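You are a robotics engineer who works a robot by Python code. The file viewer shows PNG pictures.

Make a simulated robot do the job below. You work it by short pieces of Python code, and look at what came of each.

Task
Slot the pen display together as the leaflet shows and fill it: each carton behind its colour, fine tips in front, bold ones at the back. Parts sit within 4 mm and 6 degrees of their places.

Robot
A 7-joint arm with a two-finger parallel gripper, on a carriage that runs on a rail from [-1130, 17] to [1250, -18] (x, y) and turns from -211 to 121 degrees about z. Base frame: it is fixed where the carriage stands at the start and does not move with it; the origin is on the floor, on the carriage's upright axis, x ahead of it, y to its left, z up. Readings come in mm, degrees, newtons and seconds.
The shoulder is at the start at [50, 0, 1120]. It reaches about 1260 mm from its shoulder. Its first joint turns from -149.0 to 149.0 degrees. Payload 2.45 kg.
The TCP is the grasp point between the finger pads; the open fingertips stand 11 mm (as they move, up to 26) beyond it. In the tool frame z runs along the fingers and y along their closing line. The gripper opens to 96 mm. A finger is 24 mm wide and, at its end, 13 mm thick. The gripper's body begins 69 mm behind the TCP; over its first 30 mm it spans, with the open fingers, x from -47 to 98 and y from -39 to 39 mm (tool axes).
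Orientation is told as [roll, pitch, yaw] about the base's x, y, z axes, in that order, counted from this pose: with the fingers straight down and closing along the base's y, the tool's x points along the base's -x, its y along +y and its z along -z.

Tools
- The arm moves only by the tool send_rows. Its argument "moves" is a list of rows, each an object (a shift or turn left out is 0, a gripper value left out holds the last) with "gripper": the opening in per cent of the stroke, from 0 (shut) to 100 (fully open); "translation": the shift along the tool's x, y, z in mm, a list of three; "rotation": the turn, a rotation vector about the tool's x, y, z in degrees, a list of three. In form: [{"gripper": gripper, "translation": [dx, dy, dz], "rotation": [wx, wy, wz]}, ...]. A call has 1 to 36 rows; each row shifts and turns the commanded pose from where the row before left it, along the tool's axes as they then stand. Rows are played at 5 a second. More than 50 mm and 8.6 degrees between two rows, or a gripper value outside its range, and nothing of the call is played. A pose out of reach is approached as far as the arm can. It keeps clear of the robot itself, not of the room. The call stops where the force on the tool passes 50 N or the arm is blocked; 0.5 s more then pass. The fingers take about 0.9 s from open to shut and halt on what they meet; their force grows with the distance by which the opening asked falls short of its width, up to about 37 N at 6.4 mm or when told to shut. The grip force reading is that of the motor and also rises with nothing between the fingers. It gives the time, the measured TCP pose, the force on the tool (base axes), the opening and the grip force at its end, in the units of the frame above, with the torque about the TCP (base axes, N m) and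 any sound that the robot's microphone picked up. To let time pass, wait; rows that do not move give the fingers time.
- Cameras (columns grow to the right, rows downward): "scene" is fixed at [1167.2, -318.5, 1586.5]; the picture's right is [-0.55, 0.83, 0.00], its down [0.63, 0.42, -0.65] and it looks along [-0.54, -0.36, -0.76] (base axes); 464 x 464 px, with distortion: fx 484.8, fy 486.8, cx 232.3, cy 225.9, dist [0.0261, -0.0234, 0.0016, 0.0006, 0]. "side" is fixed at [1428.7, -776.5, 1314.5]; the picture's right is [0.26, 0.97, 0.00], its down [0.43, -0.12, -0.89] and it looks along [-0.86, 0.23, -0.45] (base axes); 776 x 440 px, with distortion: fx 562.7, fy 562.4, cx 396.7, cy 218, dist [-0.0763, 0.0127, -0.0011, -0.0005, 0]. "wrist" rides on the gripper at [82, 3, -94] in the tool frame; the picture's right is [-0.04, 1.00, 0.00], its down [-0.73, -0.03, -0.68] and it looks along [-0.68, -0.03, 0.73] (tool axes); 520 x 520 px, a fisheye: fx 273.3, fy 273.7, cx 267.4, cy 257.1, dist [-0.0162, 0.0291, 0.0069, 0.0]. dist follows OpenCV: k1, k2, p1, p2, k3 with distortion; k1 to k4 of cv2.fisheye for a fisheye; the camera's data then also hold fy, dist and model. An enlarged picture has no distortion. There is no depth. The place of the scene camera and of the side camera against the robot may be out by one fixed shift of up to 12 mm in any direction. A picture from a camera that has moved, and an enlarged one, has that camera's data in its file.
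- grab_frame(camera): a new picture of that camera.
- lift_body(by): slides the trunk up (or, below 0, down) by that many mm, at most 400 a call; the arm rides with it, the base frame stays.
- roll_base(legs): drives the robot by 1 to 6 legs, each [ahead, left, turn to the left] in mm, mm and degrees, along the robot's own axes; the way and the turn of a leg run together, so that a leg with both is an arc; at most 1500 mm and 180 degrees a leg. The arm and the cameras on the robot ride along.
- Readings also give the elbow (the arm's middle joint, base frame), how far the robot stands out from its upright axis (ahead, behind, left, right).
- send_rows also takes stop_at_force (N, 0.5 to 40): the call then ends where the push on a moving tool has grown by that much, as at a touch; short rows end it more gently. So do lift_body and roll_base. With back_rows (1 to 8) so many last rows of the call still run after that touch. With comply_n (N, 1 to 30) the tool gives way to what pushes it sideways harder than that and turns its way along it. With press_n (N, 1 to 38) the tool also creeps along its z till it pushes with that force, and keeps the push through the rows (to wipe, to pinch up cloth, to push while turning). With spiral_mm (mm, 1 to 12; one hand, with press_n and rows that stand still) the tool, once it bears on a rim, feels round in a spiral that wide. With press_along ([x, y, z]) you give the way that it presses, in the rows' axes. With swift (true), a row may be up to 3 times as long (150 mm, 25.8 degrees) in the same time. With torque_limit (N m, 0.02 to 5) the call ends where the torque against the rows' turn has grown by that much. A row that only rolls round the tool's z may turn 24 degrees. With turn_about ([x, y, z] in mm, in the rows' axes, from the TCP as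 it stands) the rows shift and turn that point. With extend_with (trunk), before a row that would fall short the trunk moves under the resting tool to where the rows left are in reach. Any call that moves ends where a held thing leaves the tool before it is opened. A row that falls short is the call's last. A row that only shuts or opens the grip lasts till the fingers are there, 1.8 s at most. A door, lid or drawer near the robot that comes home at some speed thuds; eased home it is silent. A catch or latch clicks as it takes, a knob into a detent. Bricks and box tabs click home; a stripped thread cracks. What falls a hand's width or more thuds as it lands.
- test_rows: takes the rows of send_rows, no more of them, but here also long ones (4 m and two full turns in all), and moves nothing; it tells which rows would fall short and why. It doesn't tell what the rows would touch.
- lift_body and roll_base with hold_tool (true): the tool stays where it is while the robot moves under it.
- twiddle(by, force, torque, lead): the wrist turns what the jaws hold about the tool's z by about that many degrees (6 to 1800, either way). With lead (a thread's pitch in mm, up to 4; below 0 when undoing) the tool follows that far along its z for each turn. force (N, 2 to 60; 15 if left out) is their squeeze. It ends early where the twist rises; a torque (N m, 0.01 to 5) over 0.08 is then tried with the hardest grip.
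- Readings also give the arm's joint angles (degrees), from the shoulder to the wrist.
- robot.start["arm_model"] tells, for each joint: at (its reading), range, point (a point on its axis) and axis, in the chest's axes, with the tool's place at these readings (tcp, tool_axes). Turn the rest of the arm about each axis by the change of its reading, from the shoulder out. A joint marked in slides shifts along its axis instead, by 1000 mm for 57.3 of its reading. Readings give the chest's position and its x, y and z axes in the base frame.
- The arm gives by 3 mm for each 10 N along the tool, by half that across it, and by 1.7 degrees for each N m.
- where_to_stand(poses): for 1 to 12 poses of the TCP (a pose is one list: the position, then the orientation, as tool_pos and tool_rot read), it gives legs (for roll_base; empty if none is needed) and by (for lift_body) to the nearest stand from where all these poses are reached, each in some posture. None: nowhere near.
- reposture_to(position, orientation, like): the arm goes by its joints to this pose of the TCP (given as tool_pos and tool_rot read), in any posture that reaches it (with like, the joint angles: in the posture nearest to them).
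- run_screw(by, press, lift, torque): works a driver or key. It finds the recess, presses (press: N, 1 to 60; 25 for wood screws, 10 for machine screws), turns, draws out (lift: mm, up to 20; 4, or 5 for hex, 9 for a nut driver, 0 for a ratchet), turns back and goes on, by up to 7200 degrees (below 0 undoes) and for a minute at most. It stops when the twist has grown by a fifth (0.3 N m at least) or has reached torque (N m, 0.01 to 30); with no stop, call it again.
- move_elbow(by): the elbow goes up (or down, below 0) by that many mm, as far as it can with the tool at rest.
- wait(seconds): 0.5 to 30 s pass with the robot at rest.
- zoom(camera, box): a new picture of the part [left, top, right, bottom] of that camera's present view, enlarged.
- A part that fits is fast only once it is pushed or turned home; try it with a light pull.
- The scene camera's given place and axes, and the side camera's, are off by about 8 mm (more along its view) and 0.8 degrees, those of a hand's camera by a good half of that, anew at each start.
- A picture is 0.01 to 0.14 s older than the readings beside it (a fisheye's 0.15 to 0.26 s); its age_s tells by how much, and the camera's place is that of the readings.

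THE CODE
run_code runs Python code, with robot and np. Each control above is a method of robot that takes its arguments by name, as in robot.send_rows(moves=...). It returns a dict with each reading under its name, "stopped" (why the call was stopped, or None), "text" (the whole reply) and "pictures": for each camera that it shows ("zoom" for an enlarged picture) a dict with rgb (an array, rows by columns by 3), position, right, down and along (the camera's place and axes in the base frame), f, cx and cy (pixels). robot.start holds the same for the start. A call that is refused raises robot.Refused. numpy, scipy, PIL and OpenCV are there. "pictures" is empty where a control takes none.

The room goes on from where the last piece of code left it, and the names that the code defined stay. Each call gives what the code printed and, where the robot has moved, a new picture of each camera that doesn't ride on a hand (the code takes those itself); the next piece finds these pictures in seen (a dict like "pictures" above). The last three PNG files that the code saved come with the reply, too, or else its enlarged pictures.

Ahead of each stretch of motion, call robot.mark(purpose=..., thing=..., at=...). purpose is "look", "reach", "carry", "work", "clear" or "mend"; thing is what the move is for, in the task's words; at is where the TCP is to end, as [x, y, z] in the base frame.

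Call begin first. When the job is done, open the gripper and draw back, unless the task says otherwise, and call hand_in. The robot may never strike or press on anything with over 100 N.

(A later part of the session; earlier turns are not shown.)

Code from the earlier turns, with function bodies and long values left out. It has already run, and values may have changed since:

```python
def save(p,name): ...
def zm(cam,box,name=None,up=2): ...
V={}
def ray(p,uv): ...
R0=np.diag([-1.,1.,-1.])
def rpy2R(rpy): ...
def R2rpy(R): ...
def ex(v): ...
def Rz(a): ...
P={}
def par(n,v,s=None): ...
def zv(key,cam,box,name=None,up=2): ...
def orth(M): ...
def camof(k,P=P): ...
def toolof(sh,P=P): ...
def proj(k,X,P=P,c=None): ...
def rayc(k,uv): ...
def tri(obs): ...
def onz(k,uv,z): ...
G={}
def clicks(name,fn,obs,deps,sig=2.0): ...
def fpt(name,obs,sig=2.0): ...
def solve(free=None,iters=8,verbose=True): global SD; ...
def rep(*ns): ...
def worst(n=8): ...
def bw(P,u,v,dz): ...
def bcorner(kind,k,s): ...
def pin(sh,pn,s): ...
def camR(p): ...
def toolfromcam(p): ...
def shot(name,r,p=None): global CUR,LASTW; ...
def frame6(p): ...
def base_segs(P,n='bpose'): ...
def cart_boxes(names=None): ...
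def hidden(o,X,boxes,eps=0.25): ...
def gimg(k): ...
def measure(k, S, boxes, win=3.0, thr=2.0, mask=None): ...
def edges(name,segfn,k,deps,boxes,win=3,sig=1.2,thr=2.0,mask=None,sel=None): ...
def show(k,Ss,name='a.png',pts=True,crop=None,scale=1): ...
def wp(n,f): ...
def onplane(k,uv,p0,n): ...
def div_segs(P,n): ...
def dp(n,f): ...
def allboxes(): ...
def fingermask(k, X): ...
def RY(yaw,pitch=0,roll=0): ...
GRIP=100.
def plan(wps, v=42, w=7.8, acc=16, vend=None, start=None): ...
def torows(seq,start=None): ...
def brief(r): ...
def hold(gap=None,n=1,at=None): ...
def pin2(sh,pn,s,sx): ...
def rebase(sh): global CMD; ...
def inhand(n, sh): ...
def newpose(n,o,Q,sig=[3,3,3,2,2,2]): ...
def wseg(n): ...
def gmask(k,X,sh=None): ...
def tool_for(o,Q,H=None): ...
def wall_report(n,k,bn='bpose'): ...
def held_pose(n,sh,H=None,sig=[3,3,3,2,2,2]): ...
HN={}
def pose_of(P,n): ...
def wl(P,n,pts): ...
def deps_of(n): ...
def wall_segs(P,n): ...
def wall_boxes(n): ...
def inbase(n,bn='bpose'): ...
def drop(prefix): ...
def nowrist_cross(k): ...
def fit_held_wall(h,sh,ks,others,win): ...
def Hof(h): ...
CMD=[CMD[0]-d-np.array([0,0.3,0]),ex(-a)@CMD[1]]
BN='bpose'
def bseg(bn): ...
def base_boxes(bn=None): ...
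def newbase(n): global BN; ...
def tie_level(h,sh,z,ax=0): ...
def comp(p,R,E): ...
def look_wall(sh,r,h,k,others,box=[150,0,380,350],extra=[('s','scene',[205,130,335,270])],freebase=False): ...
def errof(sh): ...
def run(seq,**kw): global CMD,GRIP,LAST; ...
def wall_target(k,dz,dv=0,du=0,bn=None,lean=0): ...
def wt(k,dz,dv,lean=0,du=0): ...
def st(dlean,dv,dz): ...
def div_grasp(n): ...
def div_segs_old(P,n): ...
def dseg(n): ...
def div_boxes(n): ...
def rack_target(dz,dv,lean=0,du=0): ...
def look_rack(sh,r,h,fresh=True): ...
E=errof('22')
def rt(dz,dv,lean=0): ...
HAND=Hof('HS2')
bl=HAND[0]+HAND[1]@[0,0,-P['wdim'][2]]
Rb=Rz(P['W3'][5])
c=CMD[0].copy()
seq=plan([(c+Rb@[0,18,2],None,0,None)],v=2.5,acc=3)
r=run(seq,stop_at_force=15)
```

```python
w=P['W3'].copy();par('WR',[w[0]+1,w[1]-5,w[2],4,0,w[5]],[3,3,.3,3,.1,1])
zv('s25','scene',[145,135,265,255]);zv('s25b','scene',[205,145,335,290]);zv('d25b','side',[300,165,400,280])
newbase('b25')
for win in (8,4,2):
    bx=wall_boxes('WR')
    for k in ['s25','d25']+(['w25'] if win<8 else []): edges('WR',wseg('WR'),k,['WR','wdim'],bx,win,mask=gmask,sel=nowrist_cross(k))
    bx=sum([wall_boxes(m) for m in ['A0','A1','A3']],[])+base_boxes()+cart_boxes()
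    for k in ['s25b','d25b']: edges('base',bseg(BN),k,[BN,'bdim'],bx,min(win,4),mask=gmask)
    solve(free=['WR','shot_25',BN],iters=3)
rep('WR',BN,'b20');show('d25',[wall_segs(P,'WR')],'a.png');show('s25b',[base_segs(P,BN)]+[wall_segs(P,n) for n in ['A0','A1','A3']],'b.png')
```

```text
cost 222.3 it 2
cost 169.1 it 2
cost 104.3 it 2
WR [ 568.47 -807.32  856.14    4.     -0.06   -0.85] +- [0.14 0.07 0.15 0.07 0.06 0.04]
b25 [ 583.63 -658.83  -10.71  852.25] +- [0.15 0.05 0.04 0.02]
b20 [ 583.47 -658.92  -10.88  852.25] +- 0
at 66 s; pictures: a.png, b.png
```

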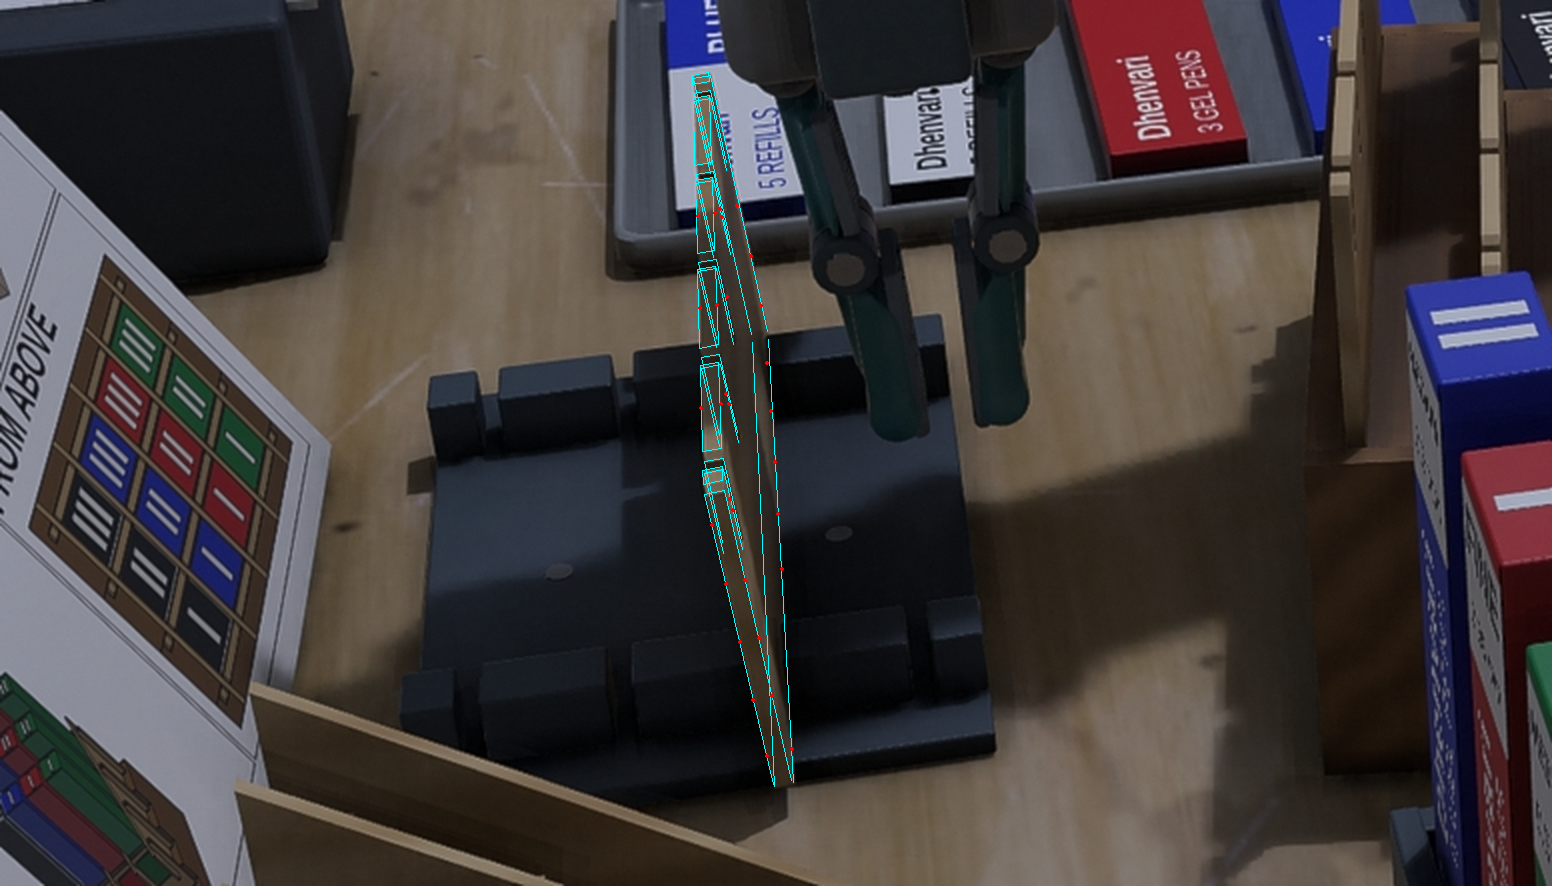

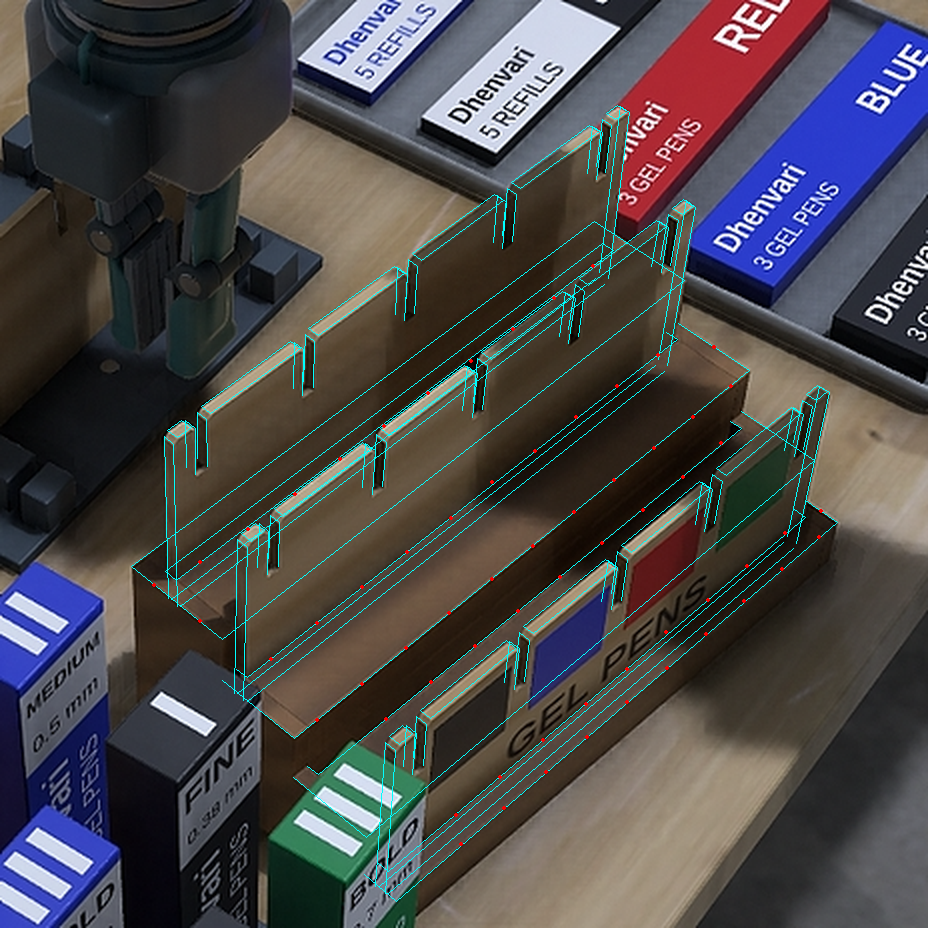

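```python
w=P['WR'].copy();g=np.array([w[0],-803.0,w[2]+16])+Rz(w[5])@[-22,0,0]
robot.mark(purpose='mend',thing='cross wall',at=[float(x) for x in g])
g,Rg=comp(g,RY(w[5]),(np.array([0.4,0,-0.4]),np.zeros(3)));c=CMD[0].copy()
seq=plan([([c[0]-6,c[1]-3,908],None,14,None),([g[0],g[1],908],Rg,14,26),(g,None,0,None)],v=26,vend=8)
print(len(seq));r=run(seq+[seq[-1]]+[(seq[-1][0],seq[-1][1],0.)])
shot('26',r);p=zv('w26a','wrist',[130,0,400,350]);zv('s26','scene',[145,135,265,255])
t,R=toolof('26');a=R.T@(w[:3]-t);par('HR',[a[0],0.1,a[2],0.05,0,-0.1],[3,.3,3,.3,1,.3]);HN['HR']=R0.copy();tie_level('HR','26',w[2])
for win in (5,3,2):
    fit_held_wall('HR','26',['w26a','s26'],[],win)
    solve(free=['HR','shot_26'],iters=3)
rep('HR','shot_26');print(errof('26'),pose_of(P,('HR','26'))[0],w)
show('w26a',[wall_segs(P,('HR','26'))],'a.png');show('s26',[wall_segs(P,('HR','26'))],'b.png')
```

```text
8
t 68.9 pos [545.9, -802.6, 872.9] rot [0.2, -0.2, -1.2] F [0.9, 0.7, 0.0] T [0.0, -0.03, 0.03] gap 4.0 gf 34.2 stop None | cmd [ 546.07 -802.67  872.54] [ 0.    0.   -0.85]
    ['mean force: [-0.01, 0.17, -0.43]', "joints allow a turn about the tool's z of: [240.0, -90.0]"]
cost 56.4 it 2
cost 27.3 it 2
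cost 18.6 it 2
HR [-22.88   0.    17.03   0.24   0.15  -0.1 ] +- [0.08 0.1  0.3  0.09 0.06 0.06]
shot_26 [ 0.67 -0.   -0.47  0.01 -0.   -0.  ] +- [0.18 0.15 0.3  0.04 0.04 0.04]
(array([-0.52038205, -0.4480059 ,  0.58247546]), array([ 0.24832944, -0.15443894, -0.14585514])) [ 568.47146021 -803.44395163  856.15780875] [ 568.46866243 -807.31676944  856.14350187    4.001476     -0.05500271   -0.84778774]
at 69 s; pictures: scene, side, a.png, b.png
```

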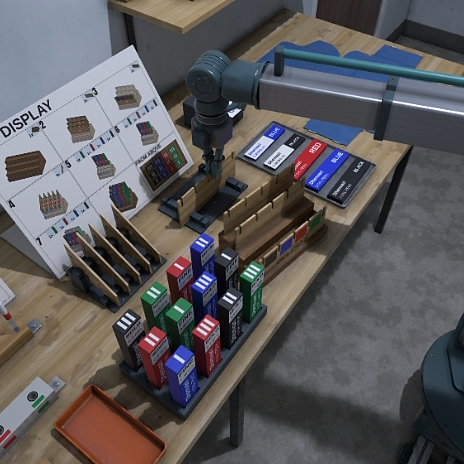

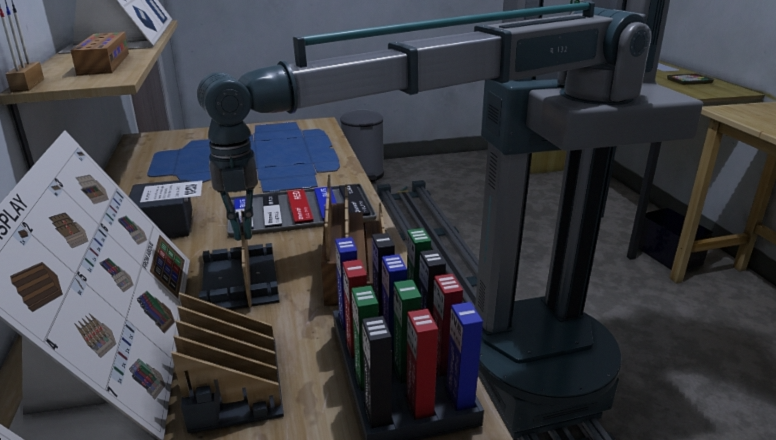

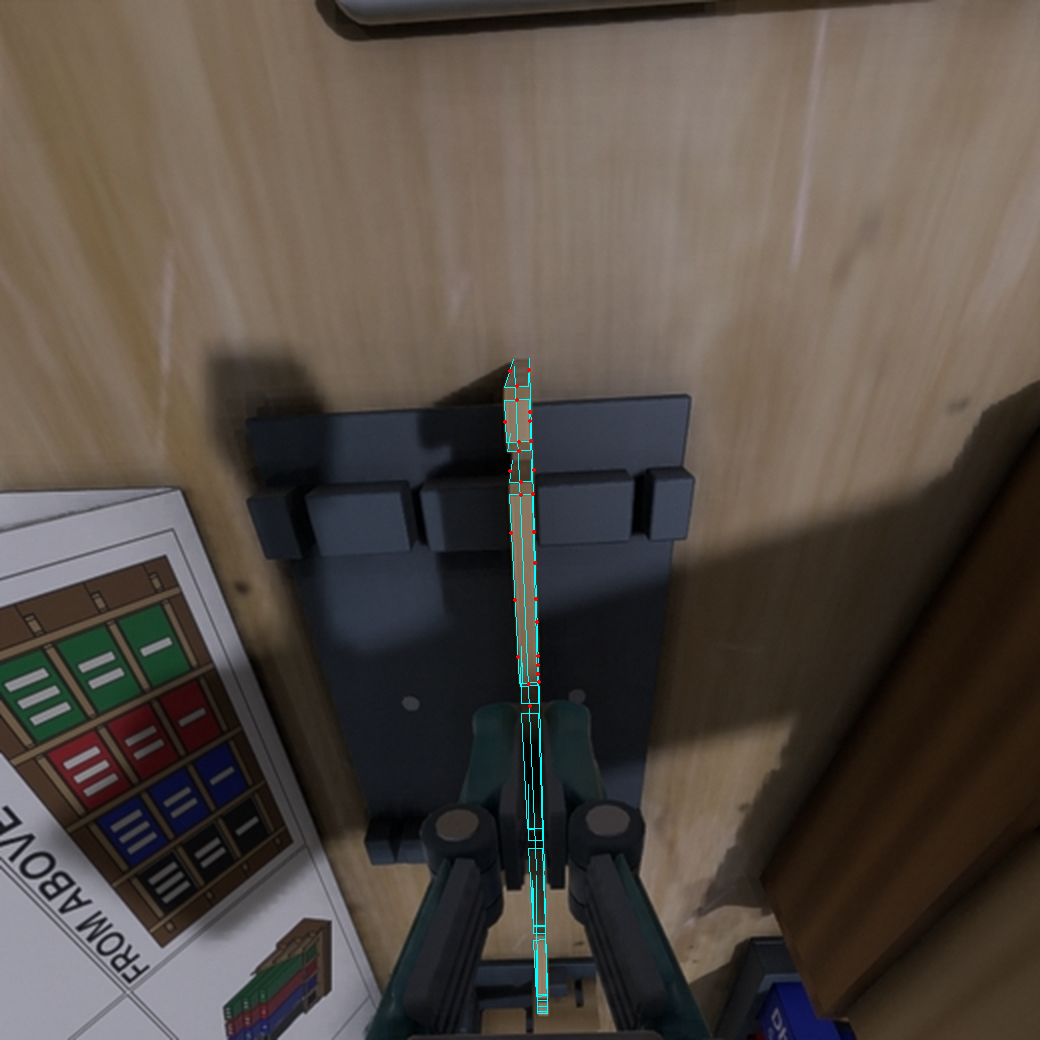

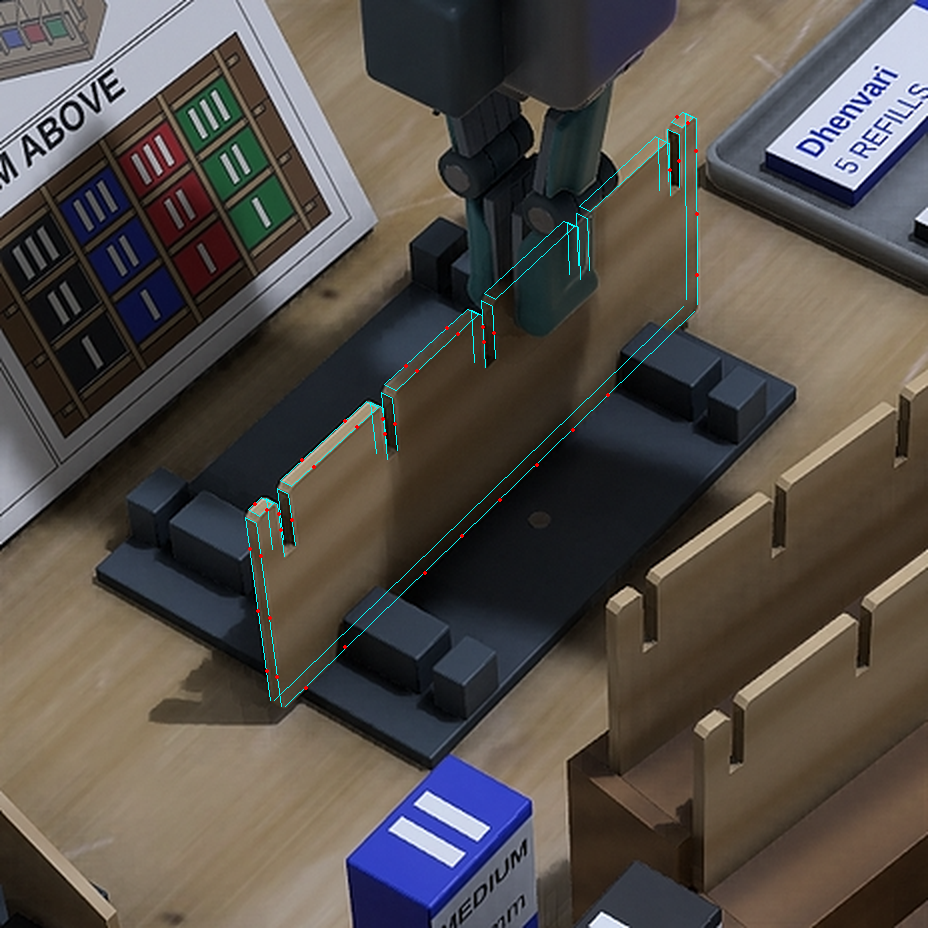

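```python
HAND=Hof('HR');HAND=(HAND[0]*[1,0,1]+[0,0.1,0],R0@ex([0.1,P['HR'][4],-0.1]));EM=(np.array([0.6,0.4,0.0]),np.zeros(3))
pT,RT=comp(*tool_for(*wall_target(2,4,2.2)),EM)
pE,_=tool_for(*wall_target(2,-15))
robot.mark(purpose='mend',thing='cross wall',at=[float(x) for x in pE])
c=CMD[0].copy()
seq=plan([([c[0],c[1],c[2]+25],None,5,None),([c[0],c[1]+15,1030],None,45,None),([pT[0]+1,pT[1]+5,1030],RT,25,None),(pT+[0.3,1.5,40],None,15,None),(pT,None,0,None)],v=42,vend=9)
print(len(seq));r=run(seq+[seq[-1]]*2)
look_wall('27',r,'HR',2,['A0','A1','A3'],extra=[('s','scene',[205,140,335,290])],freebase=True)
```

```text
15
t 72.5 pos [571.9, -592.5, 911.3] rot [0.0, -0.3, -10.7] F [-0.3, 0.7, -1.0] T [0.0, 0.0, 0.0] gap 4.0 gf 34.6 stop None | cmd [ 572.23 -592.98  910.97] [ -0.1   -0.15 -10.61]
    ['mean force: [0.03, 0.11, -0.36]', "joints allow a turn about the tool's z of: [230.0, -110.0]"]
cost 96.9 it 2
tool [ 572.1  -592.71  909.56] [ -0.01  -0.12 -10.64] act-cmd [-0.13  0.28 -1.41] [ 0.09  0.01 -0.03] shotcorr [-0.28 -0.18  0.53  0.   -0.03 -0.01] H [-22.85  -0.01  16.92   0.25   0.14  -0.11] base [ 583.15 -658.82  -10.84  852.25]
bot- [-0.42  2.11  2.72]  bot+ [-0.42  2.39  2.64]  top [-0.39  1.93 80.34]  rot [0.24 0.02 0.08]
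at 73 s; pictures: scene, side, a.png, b.png
```

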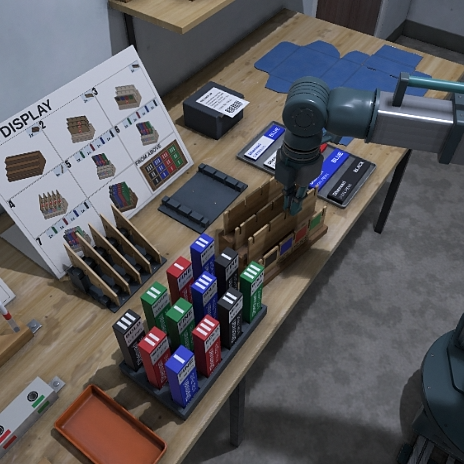

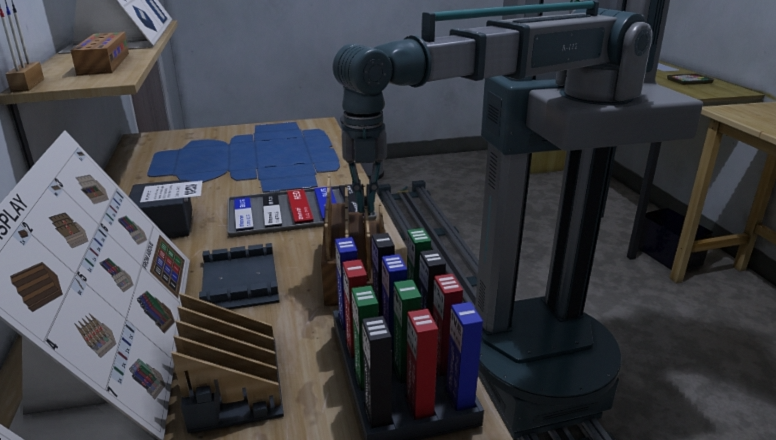

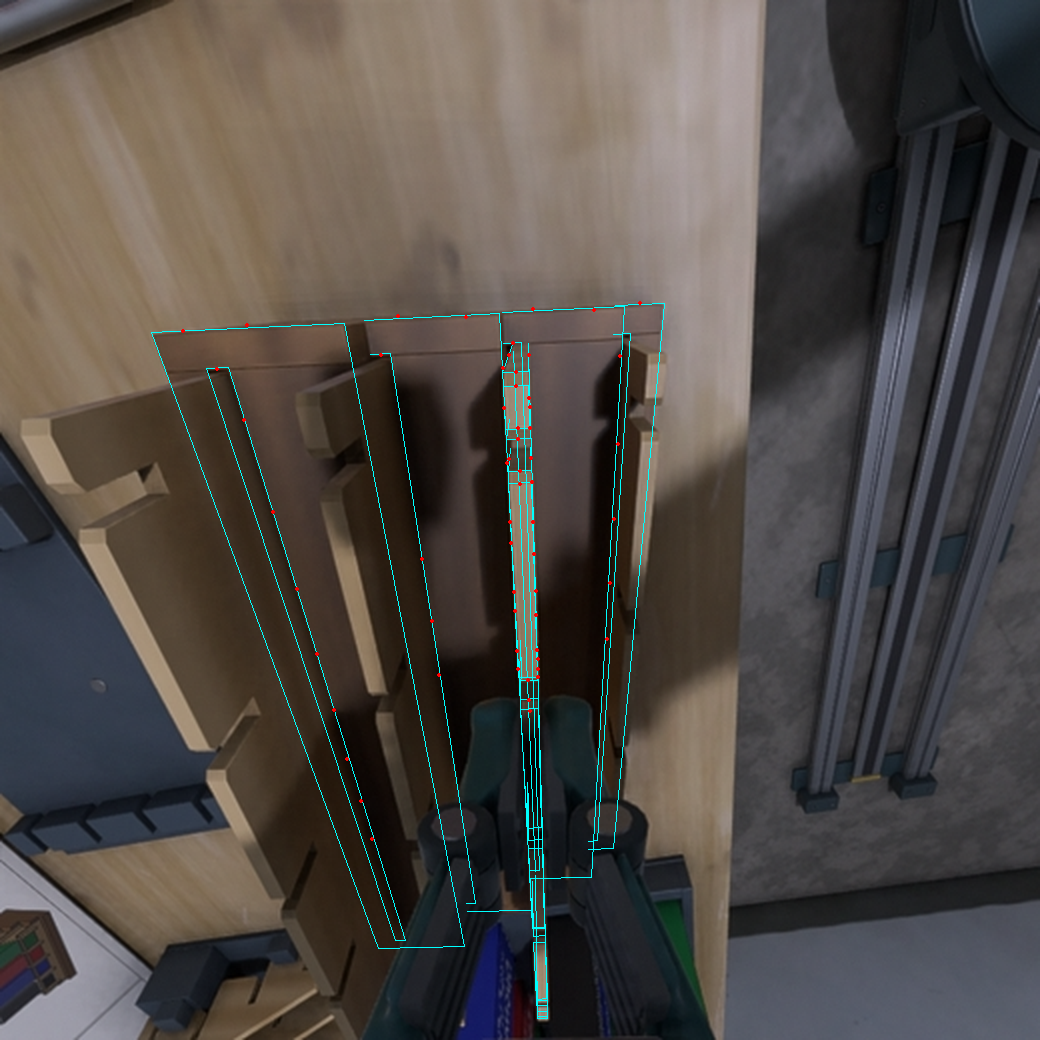

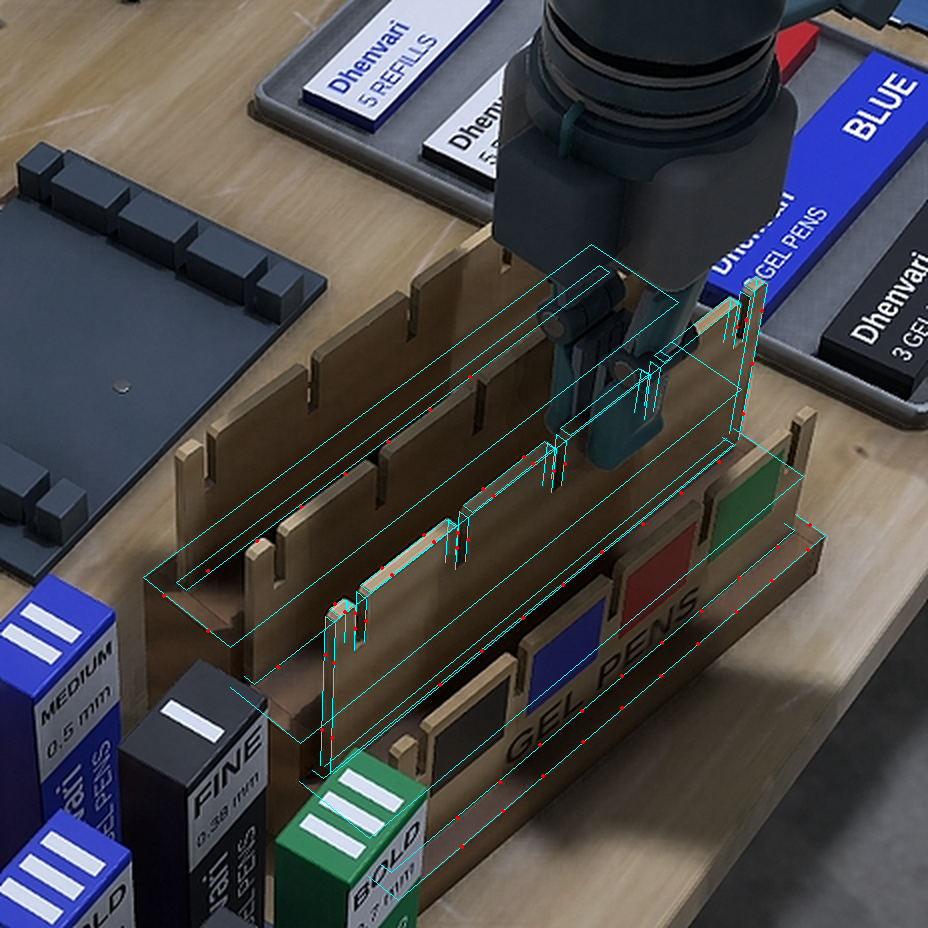

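```python
Rb=Rz(P[BN][2]);c=CMD[0].copy();Rn=Rz(-0.08)@CMD[1]
p1=c+Rb@[0.3,-3.4,0]
seq=[(c+Rb@[0.2,-2,0],Rn,GRIP),(p1,Rn,GRIP)]+plan([(p1+[0,0,-21],None,0,None)],v=4.5,acc=4,start=[p1,Rn])
r=run(seq,stop_at_force=7)
look_wall('28',r,'HR',2,['A0','A1','A3'],extra=[('s','scene',[205,140,335,290])],freebase=True)
```

```text
t 74.5 pos [573.0, -595.7, 892.5] rot [0.4, -0.2, -10.8] F [-0.4, 2.9, 1.1] T [0.15, -0.06, -0.01] gap 4.0 gf 33.9 stop None | cmd [ 571.89 -596.38  889.97] [ -0.1   -0.15 -10.69]
    ["joints allow a turn about the tool's z of: [230.0, -110.0]"]
cost 100.0 it 2
tool [ 572.8  -596.17  891.25] [  0.29  -0.06 -10.67] act-cmd [0.91 0.21 1.28] [0.4  0.02 0.03] shotcorr [-0.72  1.13  0.47 -0.01  0.01  0.02] H [-22.84   0.02  16.85   0.26   0.15  -0.1 ] base [ 583.15 -658.7   -10.8   852.25]
bot- [  0.85  -0.69 -15.42]  bot+ [  0.85  -0.56 -15.74]  top [ 0.98 -1.36 62.08]  rot [0.54 0.09 0.04]
at 74 s; pictures: scene, side, a.png, b.png
```

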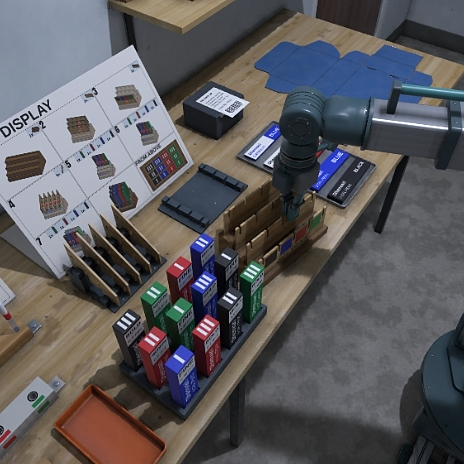

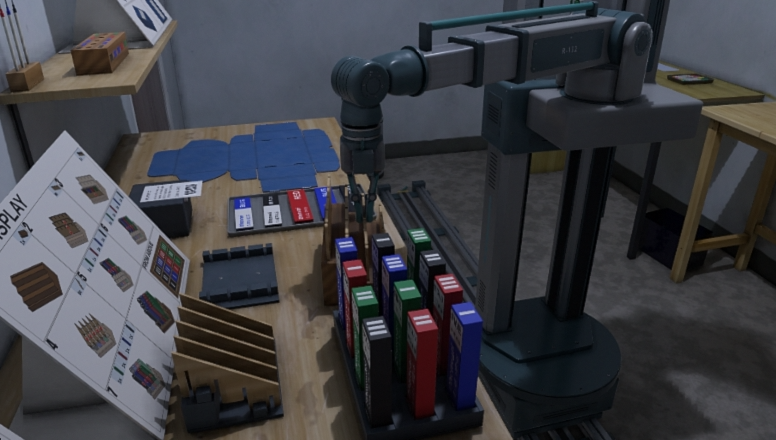

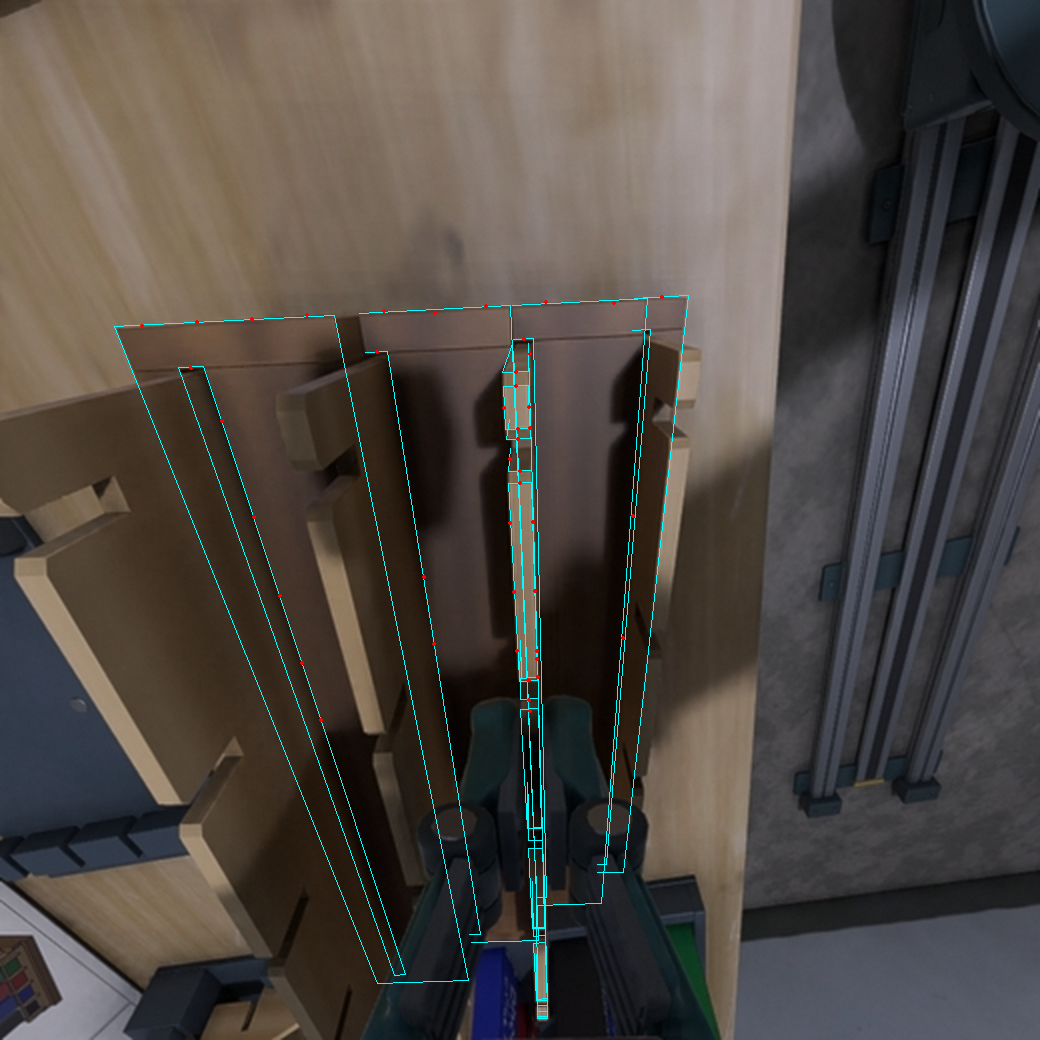

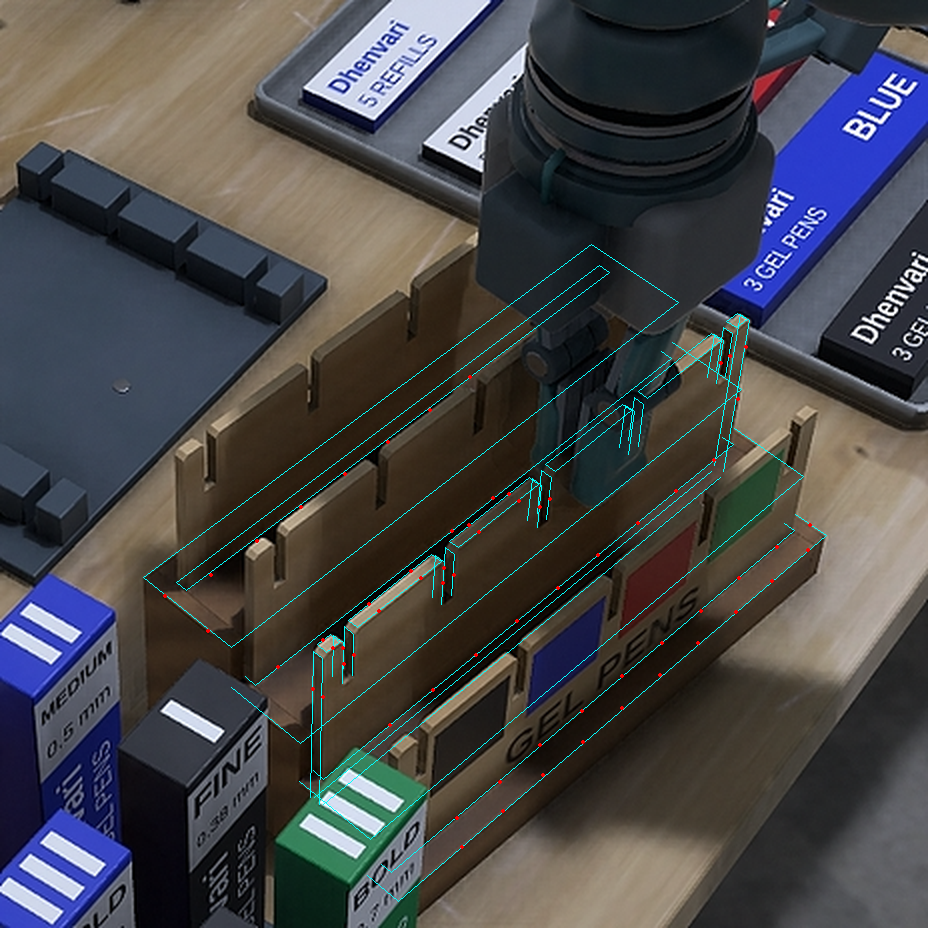

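```python
o,Q=pose_of(P,('HR','28'));newpose('A2n',o+Rb@[-0.3,1.1,0.2],Rz(P[BN][2]),[.7,.7,.5,1.5,.2,.2])
c=CMD[0]+Rb@[0,0.9,0];R_=CMD[1].copy()
robot.mark(purpose='clear',thing='cross wall',at=[float(c[0]),float(c[1]),955.])
seq=[(c,R_,GRIP),(c,R_,12/.96)];GRIP0=GRIP;GRIP=12/.96
seq+=plan([([c[0],c[1],958],None,0,None)],v=30,start=[c,R_]);GRIP=GRIP0
r=run(seq)
zv('s29b','scene',[205,140,335,290],'a.png');
```

```text
t 76.5 pos [572.1, -594.7, 960.2] rot [0.3, -0.3, -10.8] F [0.4, 0.3, -0.3] T [-0.06, -0.03, 0.01] gap 12.2 gf 0.1 stop None | cmd [ 572.06 -595.5   958.  ] [ -0.1   -0.15 -10.69]
    ["joints allow a turn about the tool's z of: [230.0, -110.0]"]
at 77 s; pictures: scene, side, a.png
```

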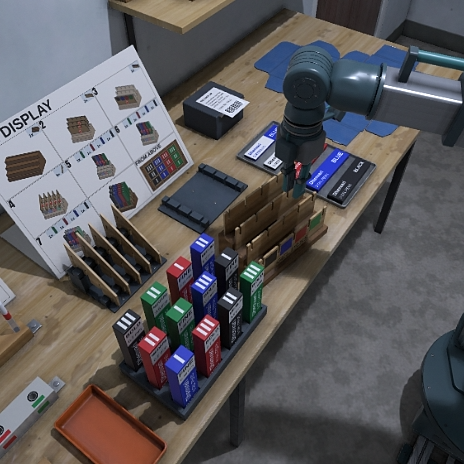

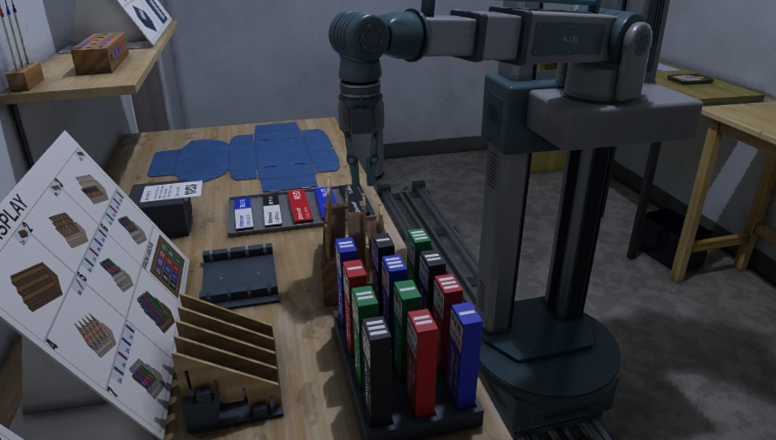

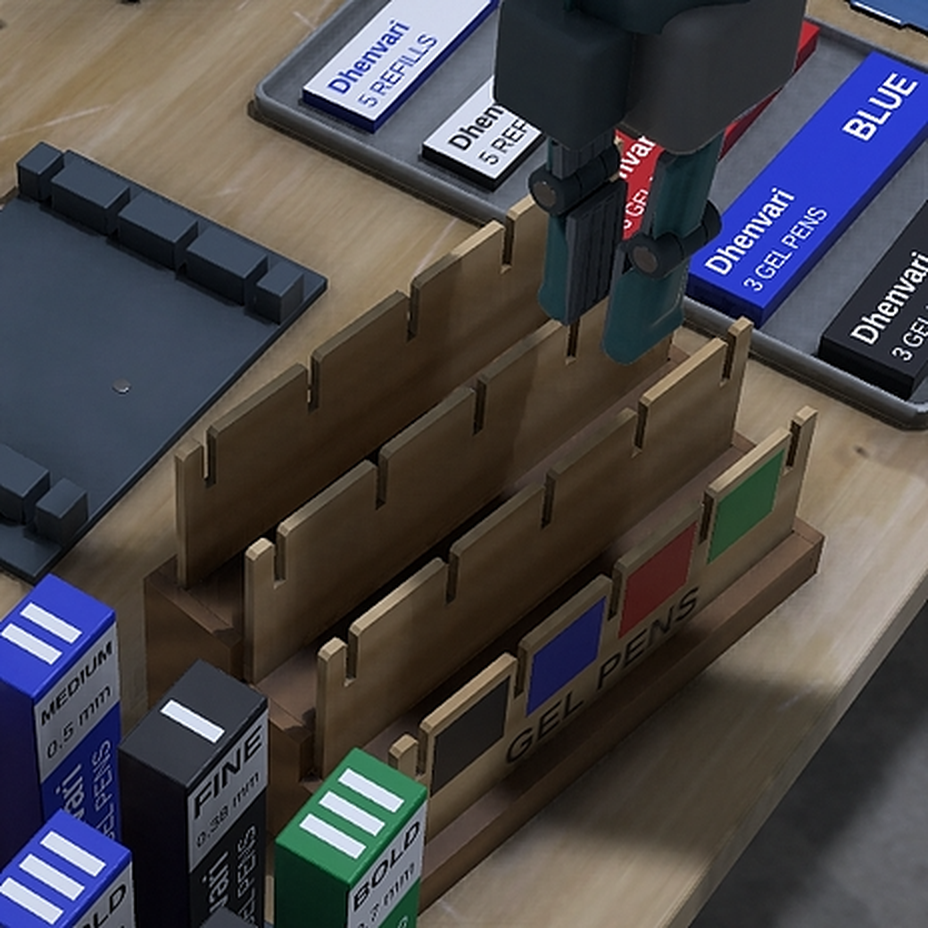

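```python
shot('29',r);zv('w29a','wrist',[100,20,380,350]);zv('d29b','side',[300,165,400,280]);V['s29b']['shot']='29'
newbase('b29')
AW=['E0','E1','E2','E3']
def groove_tie(n,k,bn):
    def f(P):
        o,Q=inbase(n,bn);hl,ht,h=P['wdim'][:3];pt,rs=P['bdim'][3:5]
        a=o+Q@[-hl,0,-h];b=o+Q@[hl,0,-h]
        return np.array([(a[1]-k*pt)/.25,(b[1]-k*pt)/.25,(a[0]+hl)/.4,(a[2]+k*rs+15.2)/.5,(b[2]-a[2])/.1])
    G['gt'+n]=(f,{n,bn})
for k,n in enumerate(AW):
    newpose(n,*wall_target(k,-15.2),[2,2,2,2,1,1]);groove_tie(n,k,BN)
for win in (4,3,2):
    bx=sum([wall_boxes(m) for m in AW],[])+base_boxes()+cart_boxes()
    for k in ['w29a','s29b','d29b']:
        edges('base',bseg(BN),k,[BN,'bdim'],bx,min(win,3),mask=gmask)
        for n in AW: edges(n,wseg(n),k,[n,'wdim'],bx,win,mask=gmask,sel=nowrist_cross(k))
    solve(free=AW+[BN,'shot_29'],iters=3)
rep(BN,'shot_29')
for k,n in enumerate(AW): wall_report(n,k,BN)
show('w29a',[wall_segs(P,n) for n in AW],'a.png')
GL=np.array([0,3.2,-14.3]);EM=(np.array([0.4,0.3,-0.3]),np.zeros(3))
g,Rg=div_grasp('D0');c=CMD[0].copy()
robot.mark(purpose='reach',thing='divider',at=[float(x) for x in g])
g,Rg=comp(g,Rg,EM)
seq=plan([([c[0]+15,c[1]-25,975],Rz(-8)@CMD[1],15,16),([g[0],g[1],960],Rg,35,None),(g,None,0,None)],v=44,w=8.2,vend=9)
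print(len(seq));r=run(seq+[seq[-1],(seq[-1][0],seq[-1][1],0.)])
shot('30',r);zv('w30a','wrist',[170,60,400,360],'b.png');zv('d30','side',[165,260,300,400],'c.png');
```

```text
cost 427.7 it 2
cost 333.5 it 2
cost 186.0 it 2
b29 [ 583.61 -658.83  -10.82  852.25] +- [0.11 0.04 0.03 0.02]
shot_29 [-0.09  0.52 -0.11 -0.02 -0.02  0.  ] +- [0.11 0.08 0.21 0.04 0.04 0.03]
bot- [  0.24  -0.09 -15.43]  bot+ [  0.24   0.06 -15.44]  top [ 0.24 -0.04 62.23]  rot [0.02 0.   0.04]
bot- [  0.6   -0.09 -15.28]  bot+ [  0.6    0.01 -15.3 ]  top [ 0.61 -0.27 62.37]  rot [0.17 0.01 0.03]
bot- [  0.3   -0.06 -15.34]  bot+ [  0.3    0.14 -15.34]  top [ 0.3   0.26 62.32]  rot [-0.16  0.    0.06]
bot- [ -0.13  -0.08 -15.63]  bot+ [ -0.13  -0.01 -15.64]  top [-0.13 -0.3  62.03]  rot [0.19 0.   0.02]
16
t 80.8 pos [767.1, -830.2, 872.8] rot [0.0, 0.1, -90.8] F [0.8, -1.1, -0.3] T [0.02, -0.04, 0.04] gap 3.9 gf 34.5 stop None | cmd [ 767.13 -828.5   873.3 ] [  0.     0.   -90.85]
    ['mean force: [0.44, -0.3, -0.28]', "joints allow a turn about the tool's z of: [140.0, -200.0]"]
at 81 s; pictures: scene, side, a.png, b.png, c.png
```

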